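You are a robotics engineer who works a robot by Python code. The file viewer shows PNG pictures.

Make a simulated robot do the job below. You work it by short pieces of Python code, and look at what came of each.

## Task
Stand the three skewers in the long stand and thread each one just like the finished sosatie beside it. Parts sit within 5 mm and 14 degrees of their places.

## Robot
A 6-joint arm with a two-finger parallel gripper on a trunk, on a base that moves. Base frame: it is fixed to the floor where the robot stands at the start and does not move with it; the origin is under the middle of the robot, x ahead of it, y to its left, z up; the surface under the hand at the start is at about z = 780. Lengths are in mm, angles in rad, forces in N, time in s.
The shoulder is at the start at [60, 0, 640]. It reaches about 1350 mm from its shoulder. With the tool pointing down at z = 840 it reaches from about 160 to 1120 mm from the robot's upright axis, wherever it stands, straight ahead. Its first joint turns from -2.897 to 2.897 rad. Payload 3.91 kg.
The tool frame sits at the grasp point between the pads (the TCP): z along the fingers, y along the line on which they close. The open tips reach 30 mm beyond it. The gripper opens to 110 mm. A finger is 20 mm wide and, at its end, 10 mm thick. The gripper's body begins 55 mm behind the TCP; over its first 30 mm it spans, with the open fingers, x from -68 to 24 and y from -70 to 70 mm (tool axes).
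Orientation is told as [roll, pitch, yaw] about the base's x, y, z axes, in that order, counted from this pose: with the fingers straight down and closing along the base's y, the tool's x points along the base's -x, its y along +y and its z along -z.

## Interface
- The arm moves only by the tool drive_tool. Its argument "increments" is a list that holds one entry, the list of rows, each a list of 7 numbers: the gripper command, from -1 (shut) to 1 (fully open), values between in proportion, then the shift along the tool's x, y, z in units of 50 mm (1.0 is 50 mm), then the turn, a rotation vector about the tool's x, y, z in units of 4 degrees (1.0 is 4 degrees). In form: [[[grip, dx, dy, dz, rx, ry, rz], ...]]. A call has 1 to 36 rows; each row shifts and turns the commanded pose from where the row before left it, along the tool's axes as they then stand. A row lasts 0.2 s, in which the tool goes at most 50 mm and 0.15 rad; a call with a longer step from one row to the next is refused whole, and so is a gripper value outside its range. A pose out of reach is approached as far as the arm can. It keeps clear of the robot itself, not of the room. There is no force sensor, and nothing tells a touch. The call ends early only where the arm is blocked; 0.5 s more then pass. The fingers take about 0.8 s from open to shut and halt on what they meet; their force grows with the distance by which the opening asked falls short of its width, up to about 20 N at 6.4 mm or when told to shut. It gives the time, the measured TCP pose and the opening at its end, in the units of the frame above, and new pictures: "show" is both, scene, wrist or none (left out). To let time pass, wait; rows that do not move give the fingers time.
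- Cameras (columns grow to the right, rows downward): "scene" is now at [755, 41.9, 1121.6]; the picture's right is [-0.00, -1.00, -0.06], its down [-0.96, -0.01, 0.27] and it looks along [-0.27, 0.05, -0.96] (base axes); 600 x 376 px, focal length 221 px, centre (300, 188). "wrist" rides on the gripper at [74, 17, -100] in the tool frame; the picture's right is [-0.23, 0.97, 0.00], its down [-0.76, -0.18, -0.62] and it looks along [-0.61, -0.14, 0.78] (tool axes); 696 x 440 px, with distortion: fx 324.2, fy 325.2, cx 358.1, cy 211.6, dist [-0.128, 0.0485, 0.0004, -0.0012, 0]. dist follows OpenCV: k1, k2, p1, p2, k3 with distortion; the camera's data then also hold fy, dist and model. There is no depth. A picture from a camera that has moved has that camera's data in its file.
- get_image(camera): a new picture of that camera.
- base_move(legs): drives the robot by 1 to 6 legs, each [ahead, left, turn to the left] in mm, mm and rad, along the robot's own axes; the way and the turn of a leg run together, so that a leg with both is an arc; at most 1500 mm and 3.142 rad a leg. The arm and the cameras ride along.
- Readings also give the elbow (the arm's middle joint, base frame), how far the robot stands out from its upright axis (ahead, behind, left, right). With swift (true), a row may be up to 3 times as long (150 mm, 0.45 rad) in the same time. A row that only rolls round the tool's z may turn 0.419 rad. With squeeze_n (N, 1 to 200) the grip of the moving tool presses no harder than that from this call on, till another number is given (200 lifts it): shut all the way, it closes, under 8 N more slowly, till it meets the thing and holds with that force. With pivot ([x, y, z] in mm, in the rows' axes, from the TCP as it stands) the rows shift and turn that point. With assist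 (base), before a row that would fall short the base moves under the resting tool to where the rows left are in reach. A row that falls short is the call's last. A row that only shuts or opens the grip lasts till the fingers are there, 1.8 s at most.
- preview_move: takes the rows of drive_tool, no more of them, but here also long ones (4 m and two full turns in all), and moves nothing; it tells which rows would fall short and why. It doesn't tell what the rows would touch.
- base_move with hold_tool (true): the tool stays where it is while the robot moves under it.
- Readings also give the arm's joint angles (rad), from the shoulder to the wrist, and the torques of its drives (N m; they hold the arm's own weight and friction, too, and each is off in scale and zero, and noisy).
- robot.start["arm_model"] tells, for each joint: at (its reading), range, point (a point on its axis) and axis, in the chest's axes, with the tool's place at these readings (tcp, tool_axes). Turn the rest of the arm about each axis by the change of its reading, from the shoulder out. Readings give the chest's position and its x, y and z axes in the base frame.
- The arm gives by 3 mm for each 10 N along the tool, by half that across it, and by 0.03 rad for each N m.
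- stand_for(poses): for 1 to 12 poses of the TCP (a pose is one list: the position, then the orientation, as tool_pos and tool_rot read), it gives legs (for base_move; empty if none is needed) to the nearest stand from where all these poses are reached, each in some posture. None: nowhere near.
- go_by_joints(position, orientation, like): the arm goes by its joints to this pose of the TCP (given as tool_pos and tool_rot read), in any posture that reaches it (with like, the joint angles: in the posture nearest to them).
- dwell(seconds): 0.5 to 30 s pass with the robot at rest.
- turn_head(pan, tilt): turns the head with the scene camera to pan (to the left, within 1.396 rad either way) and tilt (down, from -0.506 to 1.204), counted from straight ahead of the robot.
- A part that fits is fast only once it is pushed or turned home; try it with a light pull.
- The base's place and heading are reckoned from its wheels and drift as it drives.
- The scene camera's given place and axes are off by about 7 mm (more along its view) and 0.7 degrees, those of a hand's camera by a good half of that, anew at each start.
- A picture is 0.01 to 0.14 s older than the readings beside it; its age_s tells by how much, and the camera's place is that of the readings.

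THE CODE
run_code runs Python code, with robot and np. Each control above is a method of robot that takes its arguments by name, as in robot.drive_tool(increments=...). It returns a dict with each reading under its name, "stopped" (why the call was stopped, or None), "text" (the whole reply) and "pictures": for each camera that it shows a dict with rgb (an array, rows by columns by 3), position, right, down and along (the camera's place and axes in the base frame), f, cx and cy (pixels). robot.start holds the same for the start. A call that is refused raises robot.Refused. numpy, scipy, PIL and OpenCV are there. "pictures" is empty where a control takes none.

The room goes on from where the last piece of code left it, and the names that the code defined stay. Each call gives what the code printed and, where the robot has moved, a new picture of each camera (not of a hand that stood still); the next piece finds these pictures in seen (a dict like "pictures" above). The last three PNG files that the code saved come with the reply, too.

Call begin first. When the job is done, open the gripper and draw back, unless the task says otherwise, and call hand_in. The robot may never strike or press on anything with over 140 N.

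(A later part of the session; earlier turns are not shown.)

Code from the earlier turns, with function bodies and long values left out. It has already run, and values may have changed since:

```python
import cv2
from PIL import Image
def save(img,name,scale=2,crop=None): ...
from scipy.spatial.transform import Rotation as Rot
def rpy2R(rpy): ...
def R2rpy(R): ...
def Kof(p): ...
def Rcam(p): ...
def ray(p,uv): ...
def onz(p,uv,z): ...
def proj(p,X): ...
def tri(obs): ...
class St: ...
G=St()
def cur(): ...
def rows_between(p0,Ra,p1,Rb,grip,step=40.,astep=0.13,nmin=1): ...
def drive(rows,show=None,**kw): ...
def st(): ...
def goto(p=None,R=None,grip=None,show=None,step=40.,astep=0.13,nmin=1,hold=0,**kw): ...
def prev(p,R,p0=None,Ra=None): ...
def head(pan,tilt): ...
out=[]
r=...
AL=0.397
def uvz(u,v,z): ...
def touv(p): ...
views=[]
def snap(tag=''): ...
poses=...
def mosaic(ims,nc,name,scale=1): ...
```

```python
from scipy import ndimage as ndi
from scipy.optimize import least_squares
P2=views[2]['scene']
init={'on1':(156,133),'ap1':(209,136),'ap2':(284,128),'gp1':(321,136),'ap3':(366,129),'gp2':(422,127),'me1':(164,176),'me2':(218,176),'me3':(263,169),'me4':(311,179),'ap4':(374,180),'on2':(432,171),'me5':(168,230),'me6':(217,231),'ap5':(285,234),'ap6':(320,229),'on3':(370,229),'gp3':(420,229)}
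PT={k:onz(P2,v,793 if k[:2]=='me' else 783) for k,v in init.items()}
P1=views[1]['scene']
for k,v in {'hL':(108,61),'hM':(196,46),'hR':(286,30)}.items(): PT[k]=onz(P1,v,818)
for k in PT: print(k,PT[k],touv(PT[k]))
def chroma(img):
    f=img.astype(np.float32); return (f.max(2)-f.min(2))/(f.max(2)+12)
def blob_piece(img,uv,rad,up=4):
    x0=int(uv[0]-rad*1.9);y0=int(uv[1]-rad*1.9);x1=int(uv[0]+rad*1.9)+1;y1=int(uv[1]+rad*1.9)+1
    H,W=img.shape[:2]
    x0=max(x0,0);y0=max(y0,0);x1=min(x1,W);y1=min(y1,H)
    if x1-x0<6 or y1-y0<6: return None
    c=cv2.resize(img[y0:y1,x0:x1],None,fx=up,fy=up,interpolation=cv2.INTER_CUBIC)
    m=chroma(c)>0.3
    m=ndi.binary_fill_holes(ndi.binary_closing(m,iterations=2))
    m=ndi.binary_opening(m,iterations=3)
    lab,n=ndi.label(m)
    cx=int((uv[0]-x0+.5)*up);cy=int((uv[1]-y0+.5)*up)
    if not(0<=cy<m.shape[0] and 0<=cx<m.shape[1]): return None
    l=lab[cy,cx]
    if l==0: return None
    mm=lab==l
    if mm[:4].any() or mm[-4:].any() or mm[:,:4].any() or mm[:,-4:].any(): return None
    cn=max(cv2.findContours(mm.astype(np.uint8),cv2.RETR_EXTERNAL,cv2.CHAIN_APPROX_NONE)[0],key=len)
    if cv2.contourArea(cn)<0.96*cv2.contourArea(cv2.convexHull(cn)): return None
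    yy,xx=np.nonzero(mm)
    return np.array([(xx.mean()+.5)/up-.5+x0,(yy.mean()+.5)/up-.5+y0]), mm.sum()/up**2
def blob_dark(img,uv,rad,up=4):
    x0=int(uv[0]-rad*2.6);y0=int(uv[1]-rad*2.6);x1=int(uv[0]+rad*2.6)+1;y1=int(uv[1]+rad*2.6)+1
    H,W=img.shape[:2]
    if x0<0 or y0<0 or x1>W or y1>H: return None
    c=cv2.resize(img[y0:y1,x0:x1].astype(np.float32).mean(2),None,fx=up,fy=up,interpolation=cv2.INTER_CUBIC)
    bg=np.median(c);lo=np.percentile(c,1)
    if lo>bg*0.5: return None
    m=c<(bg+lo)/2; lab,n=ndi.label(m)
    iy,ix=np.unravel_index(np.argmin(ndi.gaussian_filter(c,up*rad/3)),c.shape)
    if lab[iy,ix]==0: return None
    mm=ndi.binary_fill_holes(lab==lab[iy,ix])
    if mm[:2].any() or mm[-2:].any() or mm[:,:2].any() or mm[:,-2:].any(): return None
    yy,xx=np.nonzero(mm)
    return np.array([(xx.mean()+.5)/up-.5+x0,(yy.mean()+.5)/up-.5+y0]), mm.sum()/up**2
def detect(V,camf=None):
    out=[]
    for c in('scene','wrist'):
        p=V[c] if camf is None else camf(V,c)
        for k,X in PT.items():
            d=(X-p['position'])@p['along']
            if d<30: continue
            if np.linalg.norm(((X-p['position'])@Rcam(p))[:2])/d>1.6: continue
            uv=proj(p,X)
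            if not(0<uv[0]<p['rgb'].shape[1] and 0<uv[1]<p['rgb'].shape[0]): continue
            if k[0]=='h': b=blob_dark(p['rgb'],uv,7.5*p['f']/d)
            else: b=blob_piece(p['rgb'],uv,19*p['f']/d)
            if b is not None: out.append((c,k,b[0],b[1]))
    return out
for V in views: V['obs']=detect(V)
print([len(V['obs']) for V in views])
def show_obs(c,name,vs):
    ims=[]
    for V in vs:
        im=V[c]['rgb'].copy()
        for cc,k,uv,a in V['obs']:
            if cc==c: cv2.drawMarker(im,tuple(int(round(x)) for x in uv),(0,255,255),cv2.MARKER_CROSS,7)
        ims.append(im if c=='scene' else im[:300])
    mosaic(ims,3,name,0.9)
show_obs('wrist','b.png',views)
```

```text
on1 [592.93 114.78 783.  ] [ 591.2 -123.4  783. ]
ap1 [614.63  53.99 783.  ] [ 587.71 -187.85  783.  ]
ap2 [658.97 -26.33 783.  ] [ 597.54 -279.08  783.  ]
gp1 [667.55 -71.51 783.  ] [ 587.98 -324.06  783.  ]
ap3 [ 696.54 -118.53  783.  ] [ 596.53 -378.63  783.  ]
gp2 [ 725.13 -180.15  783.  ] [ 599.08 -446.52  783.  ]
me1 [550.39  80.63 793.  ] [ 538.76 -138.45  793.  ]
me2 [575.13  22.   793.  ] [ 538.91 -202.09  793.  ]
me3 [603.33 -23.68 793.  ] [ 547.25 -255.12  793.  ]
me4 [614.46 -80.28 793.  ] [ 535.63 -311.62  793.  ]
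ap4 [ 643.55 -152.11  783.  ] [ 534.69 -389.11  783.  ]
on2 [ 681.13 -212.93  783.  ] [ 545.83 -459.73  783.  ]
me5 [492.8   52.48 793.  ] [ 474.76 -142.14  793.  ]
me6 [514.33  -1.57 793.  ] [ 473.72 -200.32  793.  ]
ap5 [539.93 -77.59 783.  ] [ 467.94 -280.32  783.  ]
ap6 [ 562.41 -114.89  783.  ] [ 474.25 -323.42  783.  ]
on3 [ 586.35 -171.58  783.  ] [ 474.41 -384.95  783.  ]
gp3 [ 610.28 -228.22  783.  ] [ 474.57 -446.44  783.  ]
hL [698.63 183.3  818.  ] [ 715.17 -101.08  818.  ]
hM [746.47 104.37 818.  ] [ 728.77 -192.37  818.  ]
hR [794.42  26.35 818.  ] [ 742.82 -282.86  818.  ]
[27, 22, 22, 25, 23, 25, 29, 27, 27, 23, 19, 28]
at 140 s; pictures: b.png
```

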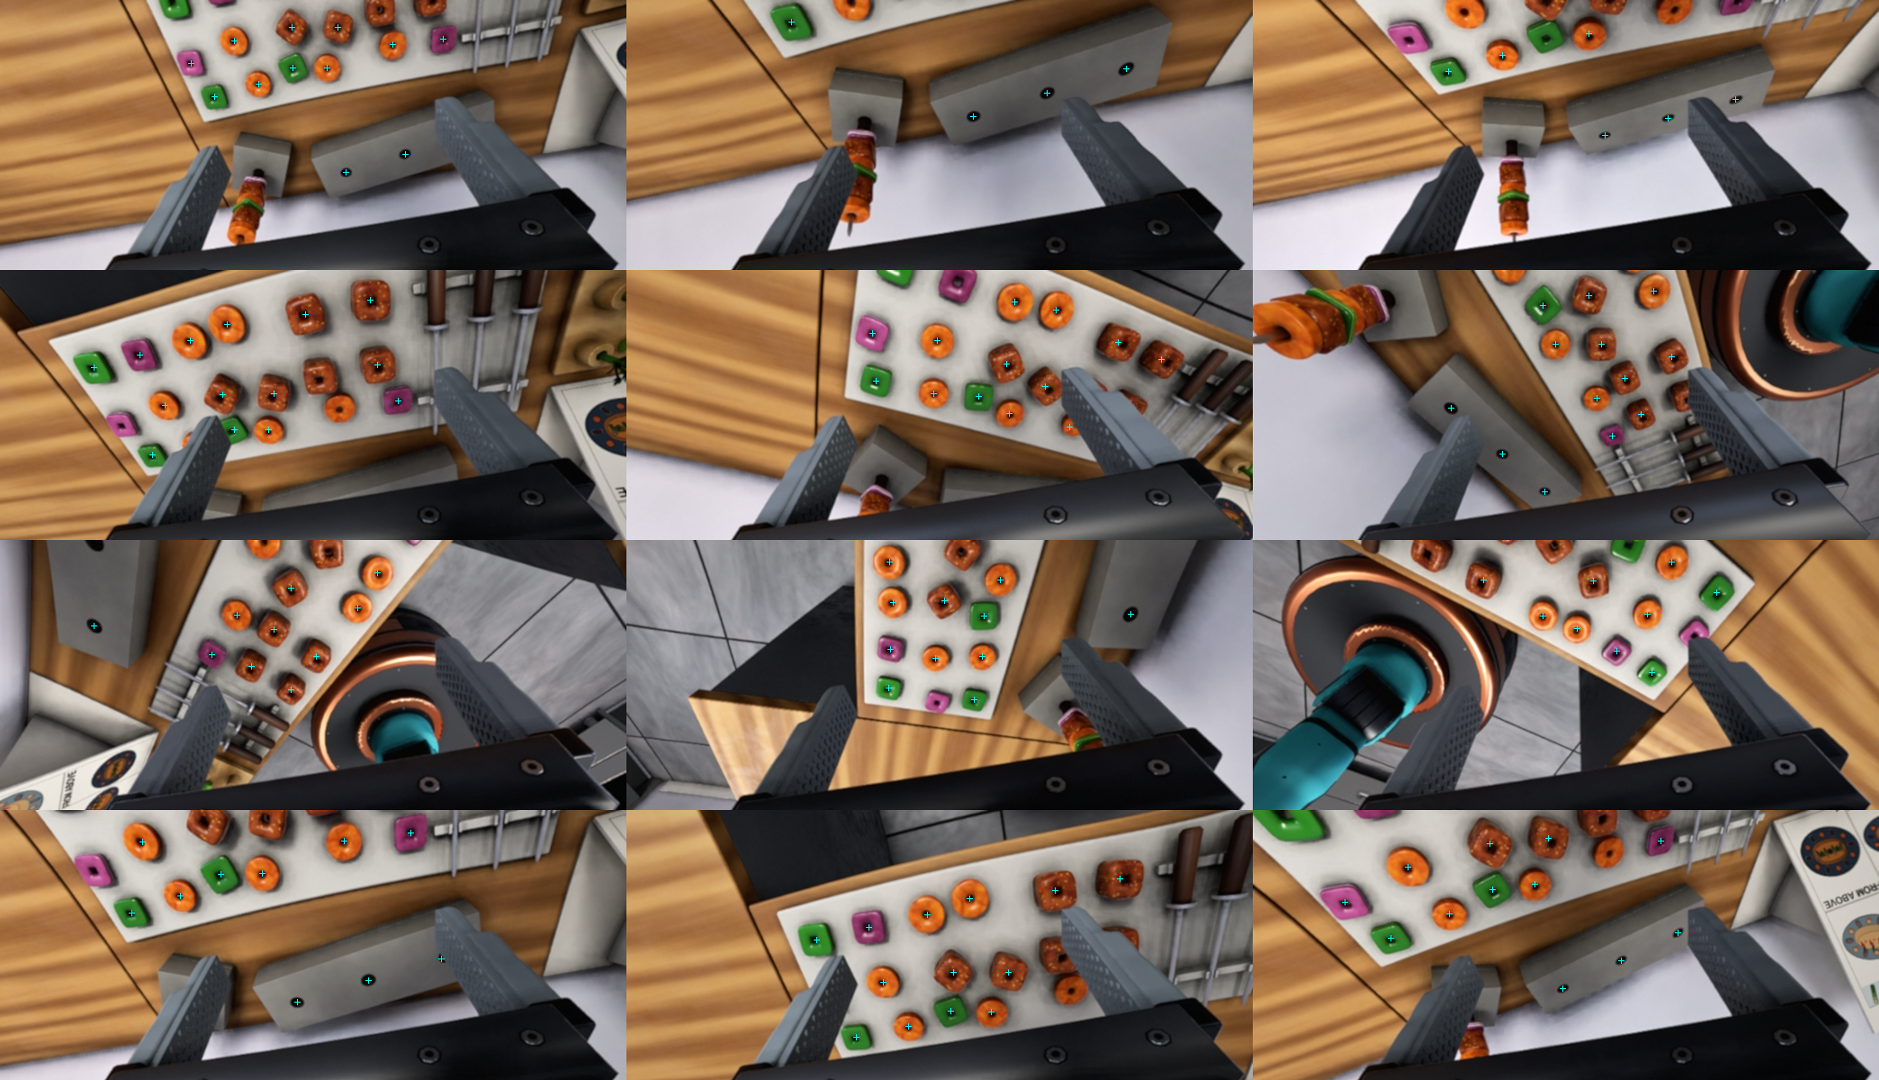

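```python
def nominal_mount(c,vs):
    t=np.mean([V['cR'].T@(V[c]['position']-V['cp']) for V in vs],0)
    Rm=Rot.from_matrix([V['cR'].T@Rcam(V[c]) for V in vs]).mean().as_matrix()
    return t,Rm
NOM={c:nominal_mount(c,views) for c in('scene','wrist')}
print(NOM)
KD={c:Kof(views[0][c]) for c in('scene','wrist')}
def projc(c,Xc):
    K,d=KD[c]; x=Xc[...,0]/Xc[...,2];y=Xc[...,1]/Xc[...,2];r2=x*x+y*y
    f=1+d[0]*r2+d[1]*r2*r2
    xd=x*f+2*d[2]*x*y+d[3]*(r2+2*x*x); yd=y*f+d[2]*(r2+2*y*y)+2*d[3]*x*y
    return np.stack([K[0,0]*xd+K[0,2],K[1,1]*yd+K[1,2]],-1)
def BA(vs,names,sp=0.7,sr=0.003):
    nv=len(vs);idx={k:i for i,k in enumerate(names)}
    O={c:[(i,idx[k],uv) for i,V in enumerate(vs) for cc,k,uv,a in V['obs'] if cc==c and k in idx] for c in NOM}
    O={c:(np.array([o[0] for o in O[c]]),np.array([o[1] for o in O[c]]),np.array([o[2] for o in O[c]])) for c in O}
    P0=np.array([(V['cp']+V['pm'])/2 for V in vs]);Rs=Rot.from_matrix([Rot.from_matrix([V['cR'],V['Rm']]).mean().as_matrix() for V in vs])
    X0=np.array([PT[k] for k in names])
    def un(x):
        M={c:(NOM[c][0]+x[6*j:6*j+3],NOM[c][1]@Rot.from_rotvec(x[6*j+3:6*j+6]/1000).as_matrix()) for j,c in enumerate(NOM)}
        d=x[12:12+6*nv].reshape(nv,6); X=X0+x[12+6*nv:].reshape(-1,3)
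        return M,P0+d[:,:3],(Rot.from_rotvec(d[:,3:]/1000)*Rs).as_matrix(),X,d
    def rep(x):
        M,Pv,Rv,X,d=un(x);res=[]
        for c in O:
            i,j,uv=O[c]
            Xt=np.einsum('nji,nj->ni',Rv[i],X[j]-Pv[i]); Xc=(Xt-M[c][0])@M[c][1]
            res.append((projc(c,Xc)-uv))
        return res,d
    def f(x):
        res,d=rep(x)
        e=np.concatenate([r.ravel() for r in res])/0.4
        e=np.sign(e)*np.sqrt(2*np.log1p(e*e/2))
        return np.r_[e,(d[:,:3]/sp).ravel(),(d[:,3:]/1000/sr).ravel(),x[:3]/7,x[3:6]/12,x[6:9]/4,x[9:12]/7]
    sol=least_squares(f,np.zeros(12+6*nv+3*len(names)),max_nfev=100)
    M,Pv,Rv,X,d=un(sol.x); res,_=rep(sol.x)
    sd=np.sqrt(np.diag(np.linalg.inv(sol.jac.T@sol.jac)))
    print('mount',sol.x[:12],'\nsd',sd[:12]); print('median res',[np.median(np.linalg.norm(r,axis=1)) for r in res])
    return M,Pv,Rv,dict(zip(names,X))
MNT,Pv,Rv,X=BA(views,list(PT))
for k in X: print(k,X[k],touv(X[k]))
for V,p,R in zip(views,Pv,Rv):
    print(p-V['cp'],Rot.from_matrix(R@V['cR'].T).as_rotvec()*1000,'| meas-cmd',V['pm']-V['cp'],Rot.from_matrix(V['Rm']@V['cR'].T).as_rotvec()*1000,'| cam',V['scene']['position']-V['cp']-V['cR']@NOM['scene'][0],Rot.from_matrix(Rcam(V['scene'])@(V['cR']@NOM['scene'][1]).T).as_rotvec()*1000)
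print(MNT)
```

```text
{'scene': (array([-56.37,   1.09, -31.62]), array([[ 0.  ,  0.86,  0.51],
       [-1.  ,  0.  ,  0.  ],
       [ 0.  , -0.51,  0.86]])), 'wrist': (array([  74.19,   18.52, -100.51]), array([[-0.23, -0.76, -0.6 ],
       [ 0.97, -0.18, -0.14],
       [-0.  , -0.62,  0.78]]))}
mount [-1.06 -1.52 -1.24 -1.61  0.14 -0.11 -2.92 -3.75 -1.23 -9.72 10.03 -6.79] 
sd [0.49 0.43 1.19 1.65 1.88 2.72 0.62 0.57 1.24 1.77 2.34 2.41]
median res [np.float64(0.22976541959624103), np.float64(0.31366068746563874)]
on1 [593.18 104.66 798.72] [ 587.51 -132.84  798.72]
ap1 [612.75  43.92 798.91] [ 582.08 -196.42  798.91]
ap2 [656.22 -30.28 798.29] [ 593.47 -281.65  798.29]
gp1 [664.39 -73.28 796.3 ] [ 584.38 -324.47  796.3 ]
ap3 [ 692.49 -116.46  797.96] [ 593.61 -375.16  797.96]
gp2 [ 720.78 -176.06  796.26] [ 596.64 -441.06  796.26]
me1 [555.44  69.17 806.8 ] [ 538.98 -150.97  806.8 ]
me2 [577.31  16.01 806.73] [ 538.6  -208.46  806.73]
me3 [604.11 -27.61 807.47] [ 546.45 -259.04  807.47]
me4 [614.21 -80.2  808.23] [ 535.43 -311.44  808.23]
ap4 [ 642.78 -149.06  797.99] [ 535.15 -386.    797.99]
on2 [ 678.09 -205.79  797.4 ] [ 545.78 -451.97  797.4 ]
me5 [500.19  46.8  806.51] [ 479.38 -150.24  806.51]
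me6 [522.08  -6.59 806.97] [ 478.92 -207.94  806.97]
ap5 [544.67 -77.46 798.25] [ 472.36 -282.04  798.25]
ap6 [ 566.12 -113.96  798.03] [ 478.03 -323.99  798.03]
on3 [ 587.98 -167.49  797.88] [ 477.49 -381.81  797.88]
gp3 [ 609.77 -220.98  796.15] [ 476.9  -439.57  796.15]
hL [699.56 175.59 827.09] [ 713.05 -108.55  827.09]
hM [745.92  99.43 827.34] [ 726.35 -196.72  827.34]
hR [792.3   23.38 827.5 ] [ 739.72 -284.78  827.5 ]
[-0.45 -0.35 -0.08] [-3.9   2.95  0.61] | meas-cmd [-0.61  0.5   0.4 ] [-3.24  5.15 -1.  ] | cam [-0.07 -0.8   0.88] [-2.48  1.56  0.6 ]
[-2.69  0.51 -1.3 ] [0.34 5.93 3.11] | meas-cmd [-3.93  0.68 -1.6 ] [0.71 5.72 0.88] | cam [-3.15 -0.14 -0.86] [0.56 3.03 2.58]
[-0.53  0.22 -2.12] [-1.3  -0.24  2.79] | meas-cmd [-2.31  1.14 -3.  ] [-1.94  4.61  1.  ] | cam [-1.23 -0.63 -1.57] [-1.09 -0.85  3.21]
[-2.    2.16  0.58] [-1.13  2.3   2.92] | meas-cmd [-2.74  3.52  0.7 ] [0.06 7.62 0.99] | cam [-1.41  2.22  1.38] [-0.61  4.27  3.15]
[-2.15 -0.49  0.63] [-0.21  3.53 -1.66] | meas-cmd [-3.49 -0.91 -1.4 ] [-1.25  4.84 -3.01] | cam [-1.7  -0.34  0.58] [-0.63  3.17 -0.28]
[-0.5   1.    0.03] [ 0.75  4.07 -1.87] | meas-cmd [-1.44  1.54 -1.6 ] [ 1.11  7.19 -1.99] | cam [-0.26  1.76  0.08] [ 4.13  3.85 -0.66]
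[-1.3   0.53 -0.54] [-0.76  5.05 -0.35] | meas-cmd [-2.92  0.66 -2.8 ] [-1.13  5.72  0.01] | cam [-2.1   2.05 -0.82] [1.4  7.43 3.03]
[-0.7   0.9  -0.61] [ 1.12  2.49 -3.76] | meas-cmd [-0.3   2.27 -0.7 ] [-1.36  2.85 -1.  ] | cam [-1.63  0.57  1.08] [-3.3   2.8   0.17]
[-0.24 -1.16 -1.04] [ 2.52  0.44 -1.35] | meas-cmd [-0.95 -1.09 -1.1 ] [ 4.4   2.37 -2.99] | cam [-2.23 -0.55 -0.12] [ 1.11  6.48 -0.26]
[ 0.75 -0.54 -0.65] [-4.77  1.06 -2.24] | meas-cmd [ 0.1 -0.4 -1.2] [-5.08  4.39 -4.99] | cam [ 2.04 -0.6  -0.32] [-4.62  3.06 -3.08]
[ 0.49  2.78 -1.78] [ 4.94  0.7  -3.35] | meas-cmd [ 1.14  3.37 -2.2 ] [ 4.66  4.11 -6.2 ] | cam [ 1.12  2.08 -1.29] [ 5.    1.69 -3.24]
[-0.14  0.93 -1.38] [ 0.59  2.22 -5.33] | meas-cmd [-1.45  1.71 -2.  ] [ 1.11  4.79 -6.12] | cam [-0.41 -0.17 -1.42] [ 0.76  0.89 -6.05]
{'scene': (array([-57.42,  -0.43, -32.86]), array([[ 0.  ,  0.86,  0.51],
       [-1.  ,  0.  ,  0.  ],
       [ 0.  , -0.51,  0.86]])), 'wrist': (array([  71.27,   14.77, -101.73]), array([[-0.22, -0.76, -0.61],
       [ 0.98, -0.17, -0.13],
       [-0.  , -0.63,  0.78]]))}
at 140 s; pictures: none, as the robot has not moved
```

```python
REP={c:(np.mean([V['Rm'].T@(V[c]['position']-V['pm']) for V in views],0),Rot.from_matrix([V['Rm'].T@Rcam(V[c]) for V in views]).mean().as_matrix()) for c in('scene','wrist')}
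print(REP)
def fuse(V):
    Rl=[V['Rm']]+[Rcam(V[c])@REP[c][1].T for c in REP]
    R=Rot.from_matrix(Rl).mean().as_matrix()
    pl=[V['pm']]+[V[c]['position']-R@REP[c][0] for c in REP]
    V['spread']=(np.array(pl)-np.mean(pl,0),(Rot.from_matrix(Rl)*Rot.from_matrix(R).inv()).as_rotvec()*1000)
    return np.mean(pl,0),R
for V in views: V['p'],V['R']=fuse(V)
print(np.std([V['spread'][0] for V in views],0),np.std([V['spread'][1] for V in views],0))
def BA(vs,names,sp=0.4,sr=0.0012):
    nv=len(vs);idx={k:i for i,k in enumerate(names)}
    O={c:[(i,idx[k],uv) for i,V in enumerate(vs) for cc,k,uv,a in V['obs'] if cc==c and k in idx] for c in NOM}
    O={c:(np.array([o[0] for o in O[c]]),np.array([o[1] for o in O[c]]),np.array([o[2] for o in O[c]])) for c in O}
    P0=np.array([V['p'] for V in vs]);Rs=Rot.from_matrix([V['R'] for V in vs])
    X0=np.array([PT[k] for k in names])
    def un(x):
        M={c:(REP[c][0]+x[6*j:6*j+3],REP[c][1]@Rot.from_rotvec(x[6*j+3:6*j+6]/1000).as_matrix()) for j,c in enumerate(NOM)}
        d=x[12:12+6*nv].reshape(nv,6); X=X0+x[12+6*nv:].reshape(-1,3)
        return M,P0+d[:,:3],(Rot.from_rotvec(d[:,3:]/1000)*Rs).as_matrix(),X,d
    def rep(x):
        M,Pv,Rv,X,d=un(x);res=[]
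        for c in O:
            i,j,uv=O[c]
            Xt=np.einsum('nji,nj->ni',Rv[i],X[j]-Pv[i]); Xc=(Xt-M[c][0])@M[c][1]
            res.append((projc(c,Xc)-uv))
        return res,d
    def f(x):
        res,d=rep(x)
        e=np.concatenate([r.ravel() for r in res])/0.3
        e=np.sign(e)*np.sqrt(2*np.log1p(e*e/2))
        return np.r_[e,(d[:,:3]/sp).ravel(),(d[:,3:]/1000/sr).ravel(),x[:3]/7,x[3:6]/12,x[6:9]/4,x[9:12]/7]
    sol=least_squares(f,np.zeros(12+6*nv+3*len(names)),max_nfev=100)
    M,Pv,Rv,X,d=un(sol.x); res,_=rep(sol.x)
    sd=np.sqrt(np.diag(np.linalg.inv(sol.jac.T@sol.jac)))
    print('mount',sol.x[:12],'\nsd',sd[:12]); print('median res',[np.median(np.linalg.norm(r,axis=1)) for r in res],'pose dev',d.std(0))
    return M,Pv,Rv,dict(zip(names,X))
MNT,Pv,Rv,X=BA(views,list(PT))
PT.update(X)
def cam(V,c):
    p=dict(V[c]); Rc=V['R']@MNT[c][1]
    p.update(position=V['p']+V['R']@MNT[c][0],right=Rc[:,0],down=Rc[:,1],along=Rc[:,2]); return p
for V in views: V['obs']=detect(V,cam)
MNT,Pv,Rv,X=BA(views,list(PT)); PT.update(X)
for V,p,R in zip(views,Pv,Rv): V['p'],V['R']=p,R
for k in X: print(k,X[k],touv(X[k]))
print(MNT)
def snap(tag='',n=2):
    r=drive([[float(G.grip),0,0,0,0,0,0]]*n,show='both')
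    pm,Rm=cur()
    V=dict(tag=tag,cp=G.cp.copy(),cR=G.cR.copy(),pm=pm,Rm=Rm,q=r['joint angles'],tq=r['joint torques'],gap=r['finger_gap'],scene=r['pictures']['scene'],wrist=r['pictures']['wrist'],head=r['head pan, tilt'])
    V['p'],V['R']=fuse(V); V['i']=len(views)
    views.append(V); return V
```

```text
{'scene': (array([-56.72,  -0.21, -32.95]), array([[-0.  ,  0.86,  0.5 ],
       [-1.  , -0.  ,  0.  ],
       [ 0.  , -0.5 ,  0.86]])), 'wrist': (array([  74.07,   17.04, -101.44]), array([[-0.23, -0.76, -0.61],
       [ 0.97, -0.18, -0.14],
       [-0.  , -0.62,  0.78]]))}
[[0.46 0.41 0.35]
 [0.21 0.23 0.22]
 [0.38 0.41 0.42]] [[0.56 1.   0.44]
 [0.36 0.34 0.35]
 [0.47 0.8  0.45]]
mount [-0.99 -0.27  0.83 -4.58 -1.72  1.69 -2.48 -2.3   0.01 -6.05  8.79 -4.5 ] 
sd [0.32 0.29 0.69 1.04 1.1  1.59 0.44 0.4  0.73 1.23 1.44 1.39]
median res [np.float64(0.19713074783478463), np.float64(0.3147066313367517)] pose dev [0.23 0.15 0.45 0.3  0.45 0.91]
mount [-1.07 -0.13  0.88 -4.93 -1.3   1.74 -2.66 -2.29 -0.09 -5.49  8.7  -4.46] 
sd [0.32 0.29 0.69 1.03 1.09 1.58 0.44 0.4  0.73 1.23 1.44 1.4 ]
median res [np.float64(0.1892756019221264), np.float64(0.31285564382972975)] pose dev [0.23 0.15 0.42 0.28 0.47 0.91]
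on1 [592.1  106.29 796.  ] [ 587.15 -130.92  796.  ]
ap1 [611.65  45.17 796.2 ] [ 581.54 -194.84  796.2 ]
ap2 [655.23 -29.58 795.31] [ 592.84 -280.62  795.31]
gp1 [663.33 -72.85 793.38] [ 583.57 -323.66  793.38]
ap3 [ 691.57 -116.3   794.85] [ 592.81 -374.65  794.85]
gp2 [ 719.94 -176.31  793.02] [ 595.78 -440.96  793.02]
me1 [554.18  70.59 804.36] [ 538.38 -149.18  804.36]
me2 [576.02  17.18 804.21] [ 537.87 -206.87  804.21]
me3 [602.95 -26.79 804.68] [ 545.7  -257.84  804.68]
me4 [612.94 -79.67 805.53] [ 534.46 -310.47  805.53]
ap4 [ 641.53 -149.    795.08] [ 534.02 -385.46  795.08]
on2 [ 676.92 -206.11  794.43] [ 544.57 -451.81  794.43]
me5 [498.61  48.38 804.33] [ 478.54 -148.18  804.33]
me6 [520.33  -5.42 804.27] [ 477.76 -206.19  804.27]
ap5 [543.07 -76.79 795.78] [ 471.14 -280.8   795.78]
ap6 [ 564.52 -113.54  795.41] [ 476.71 -322.98  795.41]
on3 [ 586.4  -167.42  795.19] [ 476.06 -381.13  795.19]
gp3 [ 608.22 -221.24  793.41] [ 475.37 -439.2   793.41]
hL [698.9  177.17 824.49] [ 713.04 -106.84  824.49]
hM [745.65 100.76 824.39] [ 726.62 -195.39  824.39]
hR [792.42  24.25 824.12] [ 740.17 -284.03  824.12]
{'scene': (array([-57.79,  -0.34, -32.07]), array([[ 0.  ,  0.86,  0.51],
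       [-1.  ,  0.  ,  0.  ],
       [ 0.  , -0.51,  0.86]])), 'wrist': (array([  71.41,   14.75, -101.54]), array([[-0.22, -0.76, -0.61],
       [ 0.98, -0.17, -0.13],
       [-0.  , -0.63,  0.78]]))}
at 140 s; pictures: none, as the robot has not moved
```

```python
def Ruv(pitch=0,yaw=0,roll=0): return rpy2R([roll,pitch,yaw+AL])
goto(uvz(520,-400,1000),Ruv(-0.3))
goto(uvz(610,-410,930),Ruv(-0.85)); Va=snap('sample1')
goto(uvz(620,-410,930),Ruv(-1.35)); Vb=snap('sample2')
save(Va['wrist']['rgb'],'a.png',3,(150,0,550,280))
save(Vb['scene']['rgb'],'b.png',3,(100,0,500,300))
```

```text
at 145 s; pictures: scene, wrist, a.png, b.png
```

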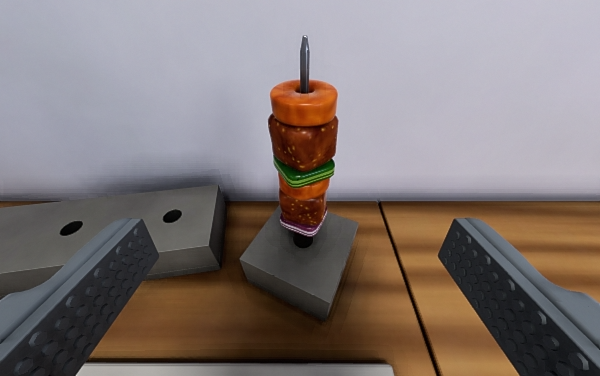

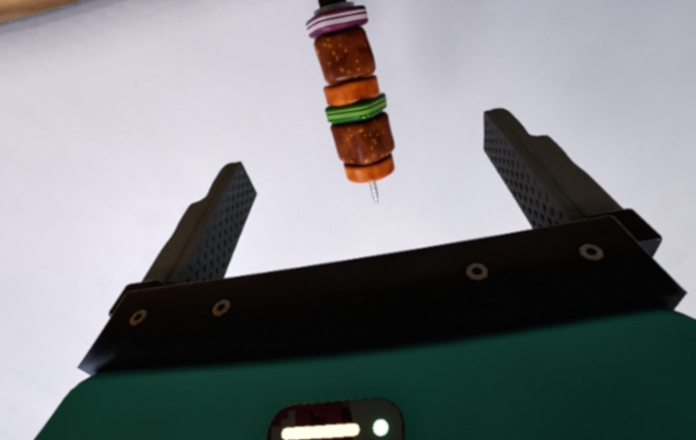

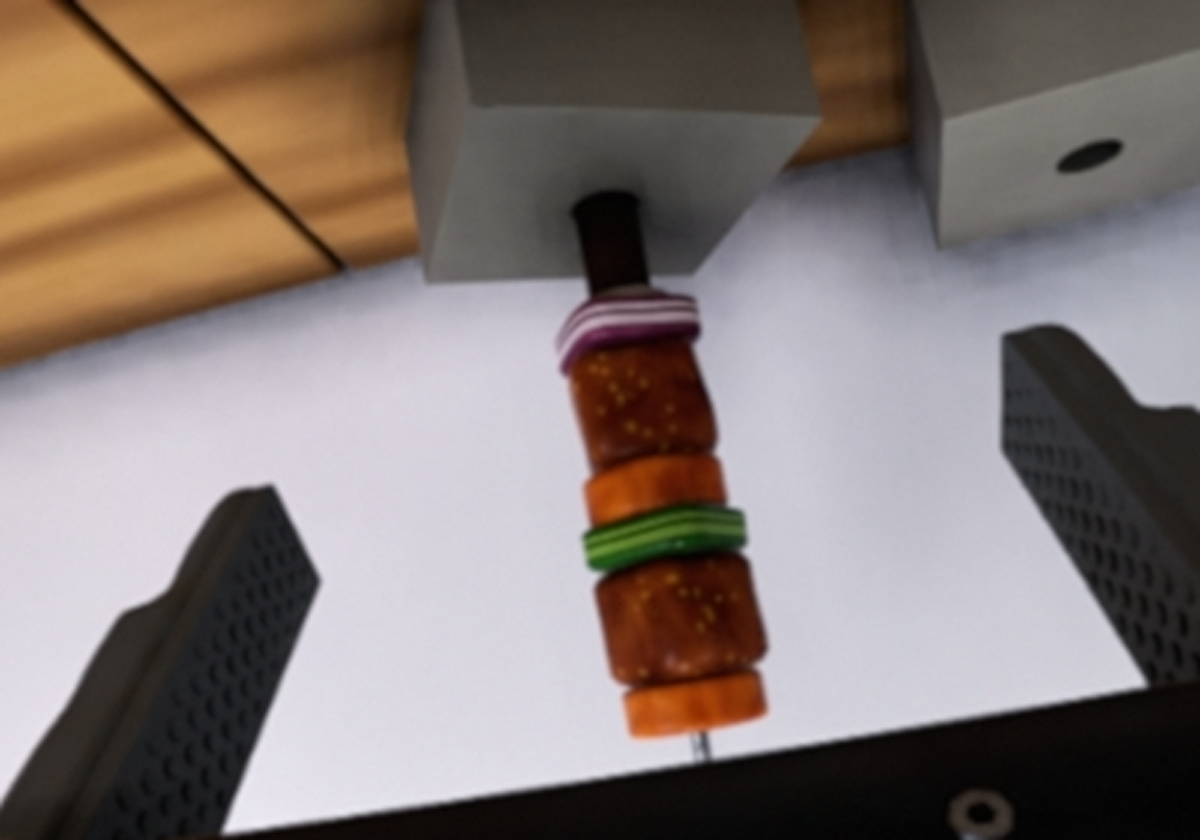

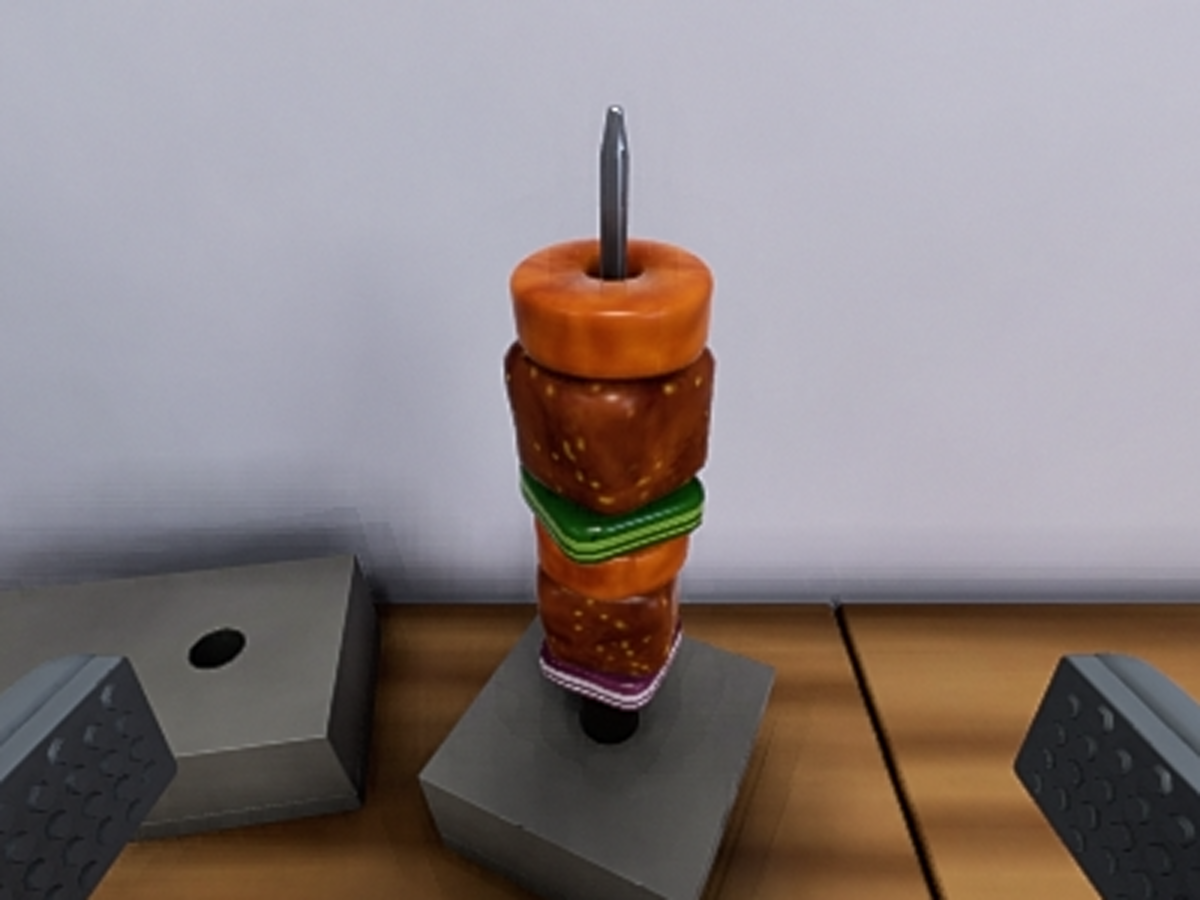

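```python
def px(uv,scale,crop=(0,0)): return (np.array(uv,float)+.5)/scale-.5+np.array(crop[:2])
def T2(*obs):
    X,e=tri(list(obs)); return X
Sb=cam(Vb,'scene');Wb=cam(Vb,'wrist');Wa=cam(Va,'wrist');Sa=cam(Va,'scene')
def pt(n,*obs):
    X,e=tri(list(obs)); print(n,X,'uvz',touv(X),e); return X
tipS=pt('tip',(Sb,px((615,105),3,(100,0))),(Wb,(377,203)))
pt('wall/seam',(Sb,px((837,604),3,(100,0))),(Wa,px((345,269),3,(150,0))),(cam(views[8],'scene'),(1256-1200,904-752)))
pt('small stand corner L',(Sb,px((420,777),3,(100,0))),(Wa,px((820,120),3,(150,0))))
pt('small stand corner R',(Sb,px((774,669),3,(100,0))),(Wa,px((425,281),3,(150,0))))
pt('long stand corner back',(Sb,px((356,555),3,(100,0))),(Wa,px((940,248),3,(150,0))))
pt('long stand corner front',(Sb,px((326,736),3,(100,0))),(Wa,px((943,120),3,(150,0))))
for z in (780,784):print(touv(onz(Sb,[(235,201),(380,201),(590,202)],z)))
goto(uvz(520,-400,1000),Ruv(-0.5))
goto(uvz(500,-80,960),Ruv(-0.3)); Vc=snap('sk1')
goto(uvz(500,-80,890),Ruv(-0.3)); Vd=snap('sk2')
goto(uvz(440,-80,890),Ruv(0)); Ve=snap('sk3')
save(Vd['scene']['rgb'],'a.png',3,(100,0,500,330))
save(Ve['wrist']['rgb'],'b.png',3,(150,0,550,280))
```

```text
tip [ 815.96 -105.15  975.48] uvz [ 711.84 -412.47  975.48] [array([-0.7, -0.1]), array([-0.4,  0. ])]
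wall/seam [ 930.18 -166.07  780.42] uvz [ 793.62 -512.81  780.42] [array([0.6, 3.4]), array([-1.8,  0. ]), array([-1. ,  3.8])]
small stand corner L [779.86 -62.75 824.21] uvz [ 694.94 -359.41  824.21] [array([-0.7, -0.1]), array([-0.8, -0. ])]
small stand corner R [ 855.19 -145.94  822.44] uvz [ 732.25 -465.25  822.44] [array([-0.2, -0. ]), array([-0.3,  0.1])]
long stand corner back [849.89  13.38 821.92] uvz [ 788.96 -316.28  821.92] [array([-0.8, -0.2]), array([-0.9, -0.2])]
long stand corner front [781.21 -29.06 822.65] uvz [ 709.21 -328.86  822.65] [array([-0.6, -0.1]), array([-0.7, -0.1])]
[[ 802.36 -324.8   780.  ]
 [ 799.99 -515.63  780.  ]
 [ 794.84 -787.34  780.  ]]
[[ 798.58 -326.41  784.  ]
 [ 796.25 -513.64  784.  ]
 [ 791.2  -780.23  784.  ]]
at 154 s; pictures: scene, wrist, a.png, b.png
```

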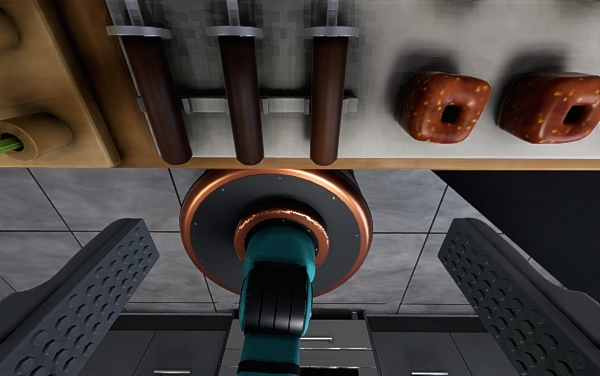

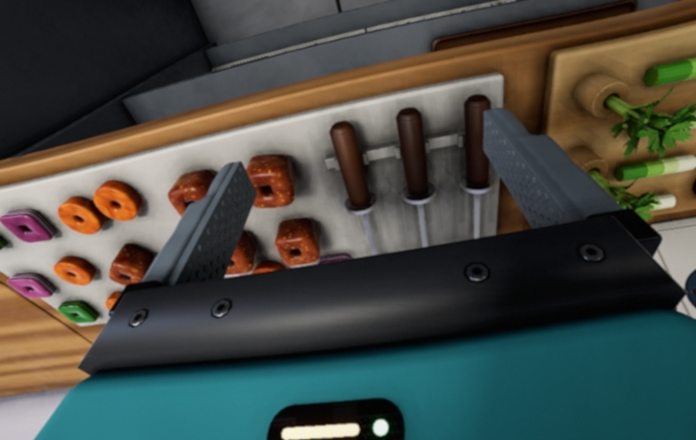

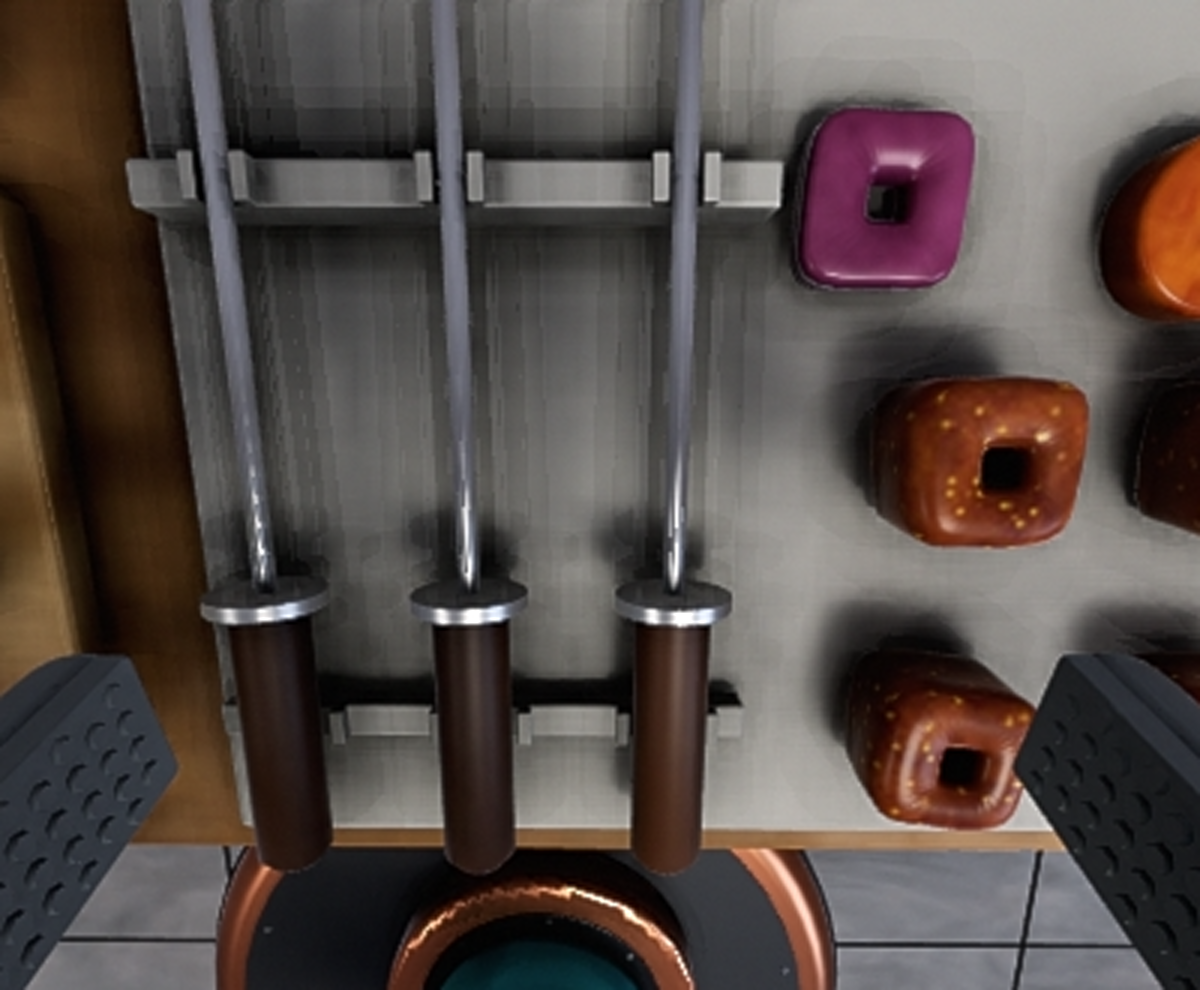

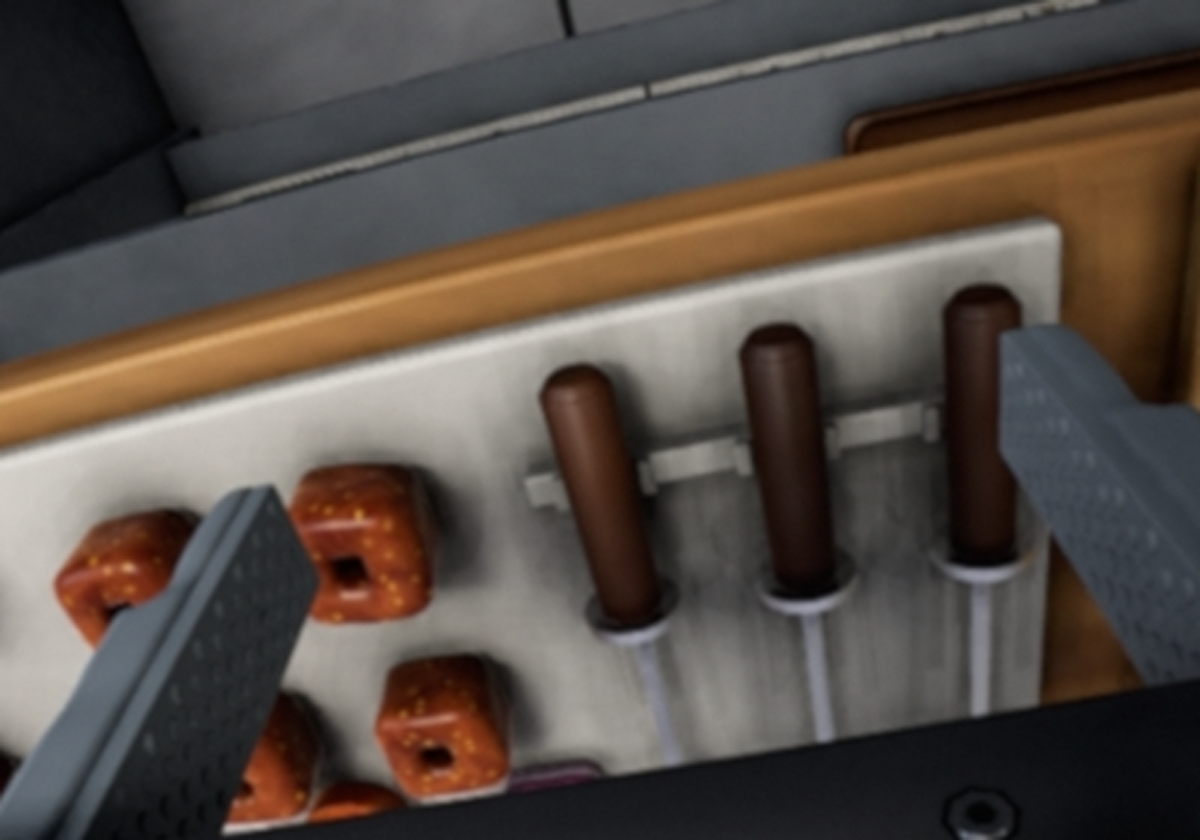

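```python
def grid(img,crop,scale,name,marks=None,step=10):
    x0,y0,x1,y1=crop
    im=cv2.resize(img[y0:y1,x0:x1],None,fx=scale,fy=scale,interpolation=cv2.INTER_CUBIC).copy()
    if marks is not None:
        for m in marks:
            m=np.array(m,float).reshape(-1,2); q=(m-[x0,y0]+.5)*scale-.5
            if len(q)==1: cv2.drawMarker(im,tuple(int(round(a)) for a in q[0]),(0,255,255),cv2.MARKER_CROSS,9)
            else: cv2.polylines(im,[np.round(q*16).astype(np.int32)],False,(0,255,255),1,cv2.LINE_AA,4)
    if name: Image.fromarray(im).save(name)
    return im
grid(Vc['scene']['rgb'],(200,20,400,260),5,'a.png');grid(Vd['wrist']['rgb'],(300,0,540,200),5,'b.png')
print(touv(cam(Vc,'scene')['position']))
```

```text
[ 548.03  -76.97 1007.03]
at 154 s; pictures: a.png, b.png
```

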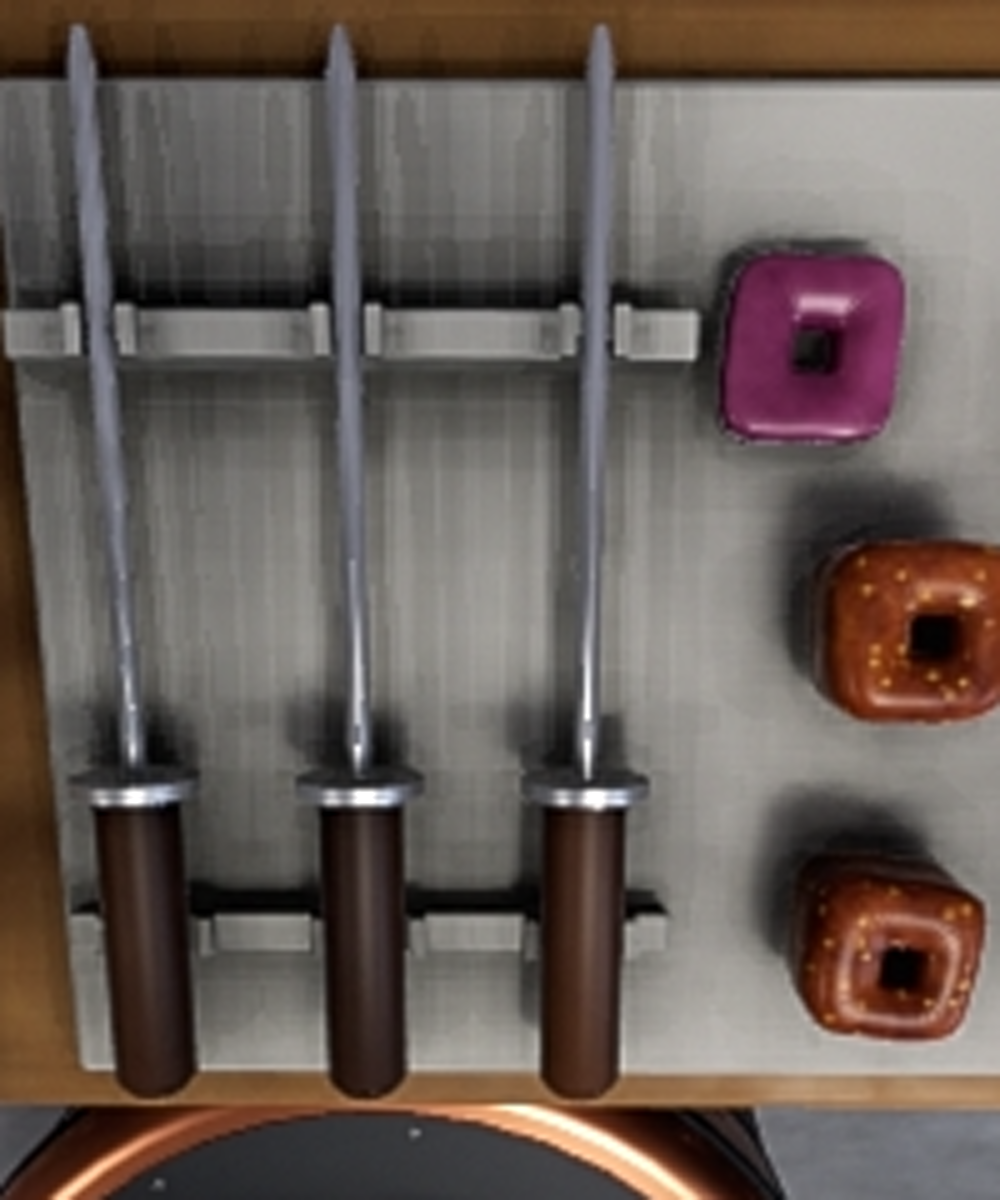

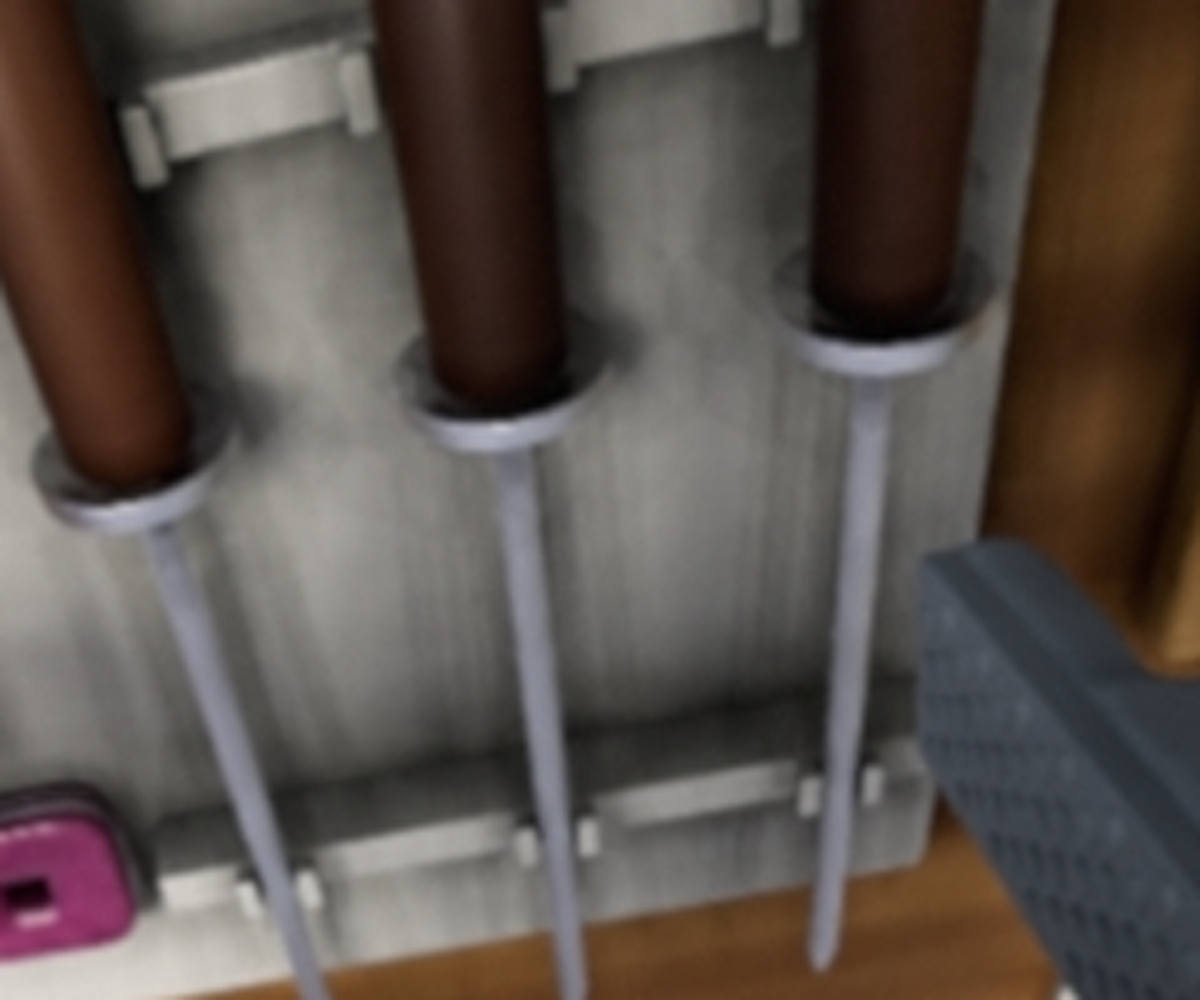

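```python
Sc=cam(Vc,'scene');Sd=cam(Vd,'scene');Wd=cam(Vd,'wrist');We=cam(Ve,'wrist');Se=cam(Ve,'scene');Wc=cam(Vc,'wrist')
c1=lambda uv:(Sc,px(uv,5,(200,20)));d1=lambda uv:(Wd,px(uv,5,(300,0)));d2=lambda uv:(Sd,px(uv,3,(100,0)));e1=lambda uv:(We,px(uv,3,(150,0)))
gL=pt('guard L',c1((135,787)),d1((882,298)),d2((265,603)),e1((982,553)))
gM=pt('guard M',c1((360,788)),d1((502,375)),d2((469,603)),e1((807,582)))
gR=pt('guard R',c1((587,790)),d1((132,455)),d2((674,604)),e1((632,612)))
pt('tip L',c1((78,25)),d1((820,970)))
for a,b,c in [((156,1075),(294,848),(982,300)),((368,1077),(479,850),(778,342)),((580,1077),(666,850),(577,383))]:
    pt('end',c1(a),d2(b),e1(c))
pt('tray corner',c1((83,1068)),d2((245,826)),e1((1058,226)))
pt('rest end',c1((697,357)),d1((162,877)),d2((780,207)))
pt('lug',c1((622,325)),d1((248,898)),d2((712,176)))
for uv in [(78,25),(339,25),(601,25)]: print(touv(onz(*c1(uv),gM[2])))
print('guard dia',np.linalg.norm(onz(*c1((523,789)),gM[2])-onz(*c1((650,790)),gM[2])),'handle',np.linalg.norm(onz(*d2((632,680)),gM[2])-onz(*d2((709,680)),gM[2])),'blade',np.linalg.norm(onz(*d2((671,250)),gM[2])-onz(*d2((697,250)),gM[2])))
# stand hole diameter
for V in views[:12]:
    for c,k,uv,a in V['obs']:
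        if k[0]=='h' and c=='scene':
            p=cam(V,c); d=PT[k]-p['position']; z=d@p['along']
            print(k,round(2*np.sqrt(a/p['f']**2*z**3/abs(d[2])/np.pi),1),end='; ')
```

```text
guard L [474.44 189.52 807.74] uvz [510.82  -8.67 807.74] [array([0.3, 0.4]), array([-0.6,  1.6]), array([-0.7, -0.4]), array([ 0.2, -1.1])]
guard M [490.02 151.19 807.47] uvz [510.37 -50.04 807.47] [array([0.3, 0.2]), array([0. , 0.9]), array([-0.4, -0.3]), array([ 0. , -0.7])]
guard R [505.58 112.41 807.36] uvz [509.72 -91.81 807.36] [array([0.4, 0.2]), array([0.1, 0.8]), array([ 0. , -0.1]), array([ 0.4, -0.6])]
tip L [588.24 236.06 806.91] uvz [633.76  -9.75 806.91] [array([0.1, 0. ]), array([0.1, 0. ])]
end [419.5  168.48 804.81] uvz [452.02  -6.82 804.81] [array([0.3, 0.4]), array([ 0.2, -0.6]), array([0.6, 0.2])]
end [435.53 129.63 805.62] uvz [451.78 -48.85 805.62] [array([0. , 0.3]), array([-0.2, -0.5]), array([-0.1,  0.1])]
end [451.44  90.8  805.41] uvz [451.43 -90.82 805.41] [array([0.1, 0.3]), array([-0.6, -0.5]), array([-0.5,  0.2])]
tray corner [405.7  185.75 788.09] uvz [445.97  14.44 788.09] [array([0.4, 0.3]), array([-0.4, -0.4]), array([0.1, 0. ])]
rest end [581.41 124.42 802.5 ] uvz [ 584.29 -110.06  802.5 ] [array([-0. ,  0.4]), array([-0.4,  0.1]), array([-0.6, -0.8])]
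lug [580.39 137.95 806.15] uvz [588.59 -97.19 806.15] [array([0.6, 0.7]), array([ 0.5, -0.2]), array([-0.1, -1.2])]
[633.53  -9.87 807.47]
[633.1  -51.15 807.47]
[632.67 -92.52 807.47]
guard dia 23.33059990930125 handle 16.012177020909313 blade 4.6485980523393176
hL 16.7; hM 16.9; hR 16.9; hR 16.9; hL 16.7; hM 16.7; hR 16.6; hL 16.6; hM 16.7; hR 16.8; hL 16.3; hM 16.5; hR 16.5;
at 154 s; pictures: none, as the robot has not moved
```

```python
def ortho(p,c_uv,z,half=30,res=0.2):
    # picture: up = +u (to the wall), left = +v
    n=int(2*half/res); a=(np.arange(n)+.5)*res-half
    du,dv=np.meshgrid(-a,-a,indexing='ij')
    X=uvz(c_uv[0]+du.ravel(),c_uv[1]+dv.ravel(),np.full(n*n,float(z))).T
    Xc=(X-p['position'])@Rcam(p)
    uv=projc('wrist' if 'dist' in p else 'scene',Xc).astype(np.float32).reshape(n,n,2)
    return cv2.remap(p['rgb'],uv[...,0],uv[...,1],cv2.INTER_CUBIC)
def vplane(p,c,azim,halfw=40,z0=810,z1=985,res=0.2):
    # vertical plane through c (base xy), facing azimuth
    a=np.arange(-halfw,halfw,res)+res/2; zz=np.arange(z1,z0,-res)-res/2
    A,Z=np.meshgrid(a,zz); e=np.array([np.sin(azim),-np.cos(azim)])
    X=np.c_[c[0]+A.ravel()*e[0],c[1]+A.ravel()*e[1],Z.ravel()]
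    Xc=(X-p['position'])@Rcam(p)
    uv=projc('wrist' if 'dist' in p else 'scene',Xc).astype(np.float32).reshape(A.shape+(2,))
    im=cv2.remap(p['rgb'],uv[...,0],uv[...,1],cv2.INTER_CUBIC)
    for z in range(int(np.ceil(z0/10)*10),int(z1),10):
        y=int((z1-z)/res); cv2.line(im,(0,y),(15,y),(0,255,255),1); cv2.putText(im,str(z),(17,y+4),0,0.4,(0,255,255),1)
    return im
ims=[]
for p in [Sb,Sa,Wa,Wb,cam(views[6],'scene')]:
    d=tipS-p['position']; print(touv(p['position'])); ims.append(vplane(p,tipS,np.arctan2(d[1],d[0]),35))
mosaic(ims,5,'a.png')
ims=[]
for p in [Sb,cam(views[1],'scene'),cam(views[5],'scene')]:
    for z in (824,860,888,912,940): ims.append(ortho(p,touv(tipS),z,35,0.2))
mosaic(ims,5,'b.png')
```

```text
[ 601.73 -410.04  992.11]
[ 623.39 -409.1   992.64]
[ 485.83 -393.26  941.92]
[ 505.41 -393.87  881.61]
[ 475.63 -239.17 1070.27]
at 154 s; pictures: a.png, b.png
```

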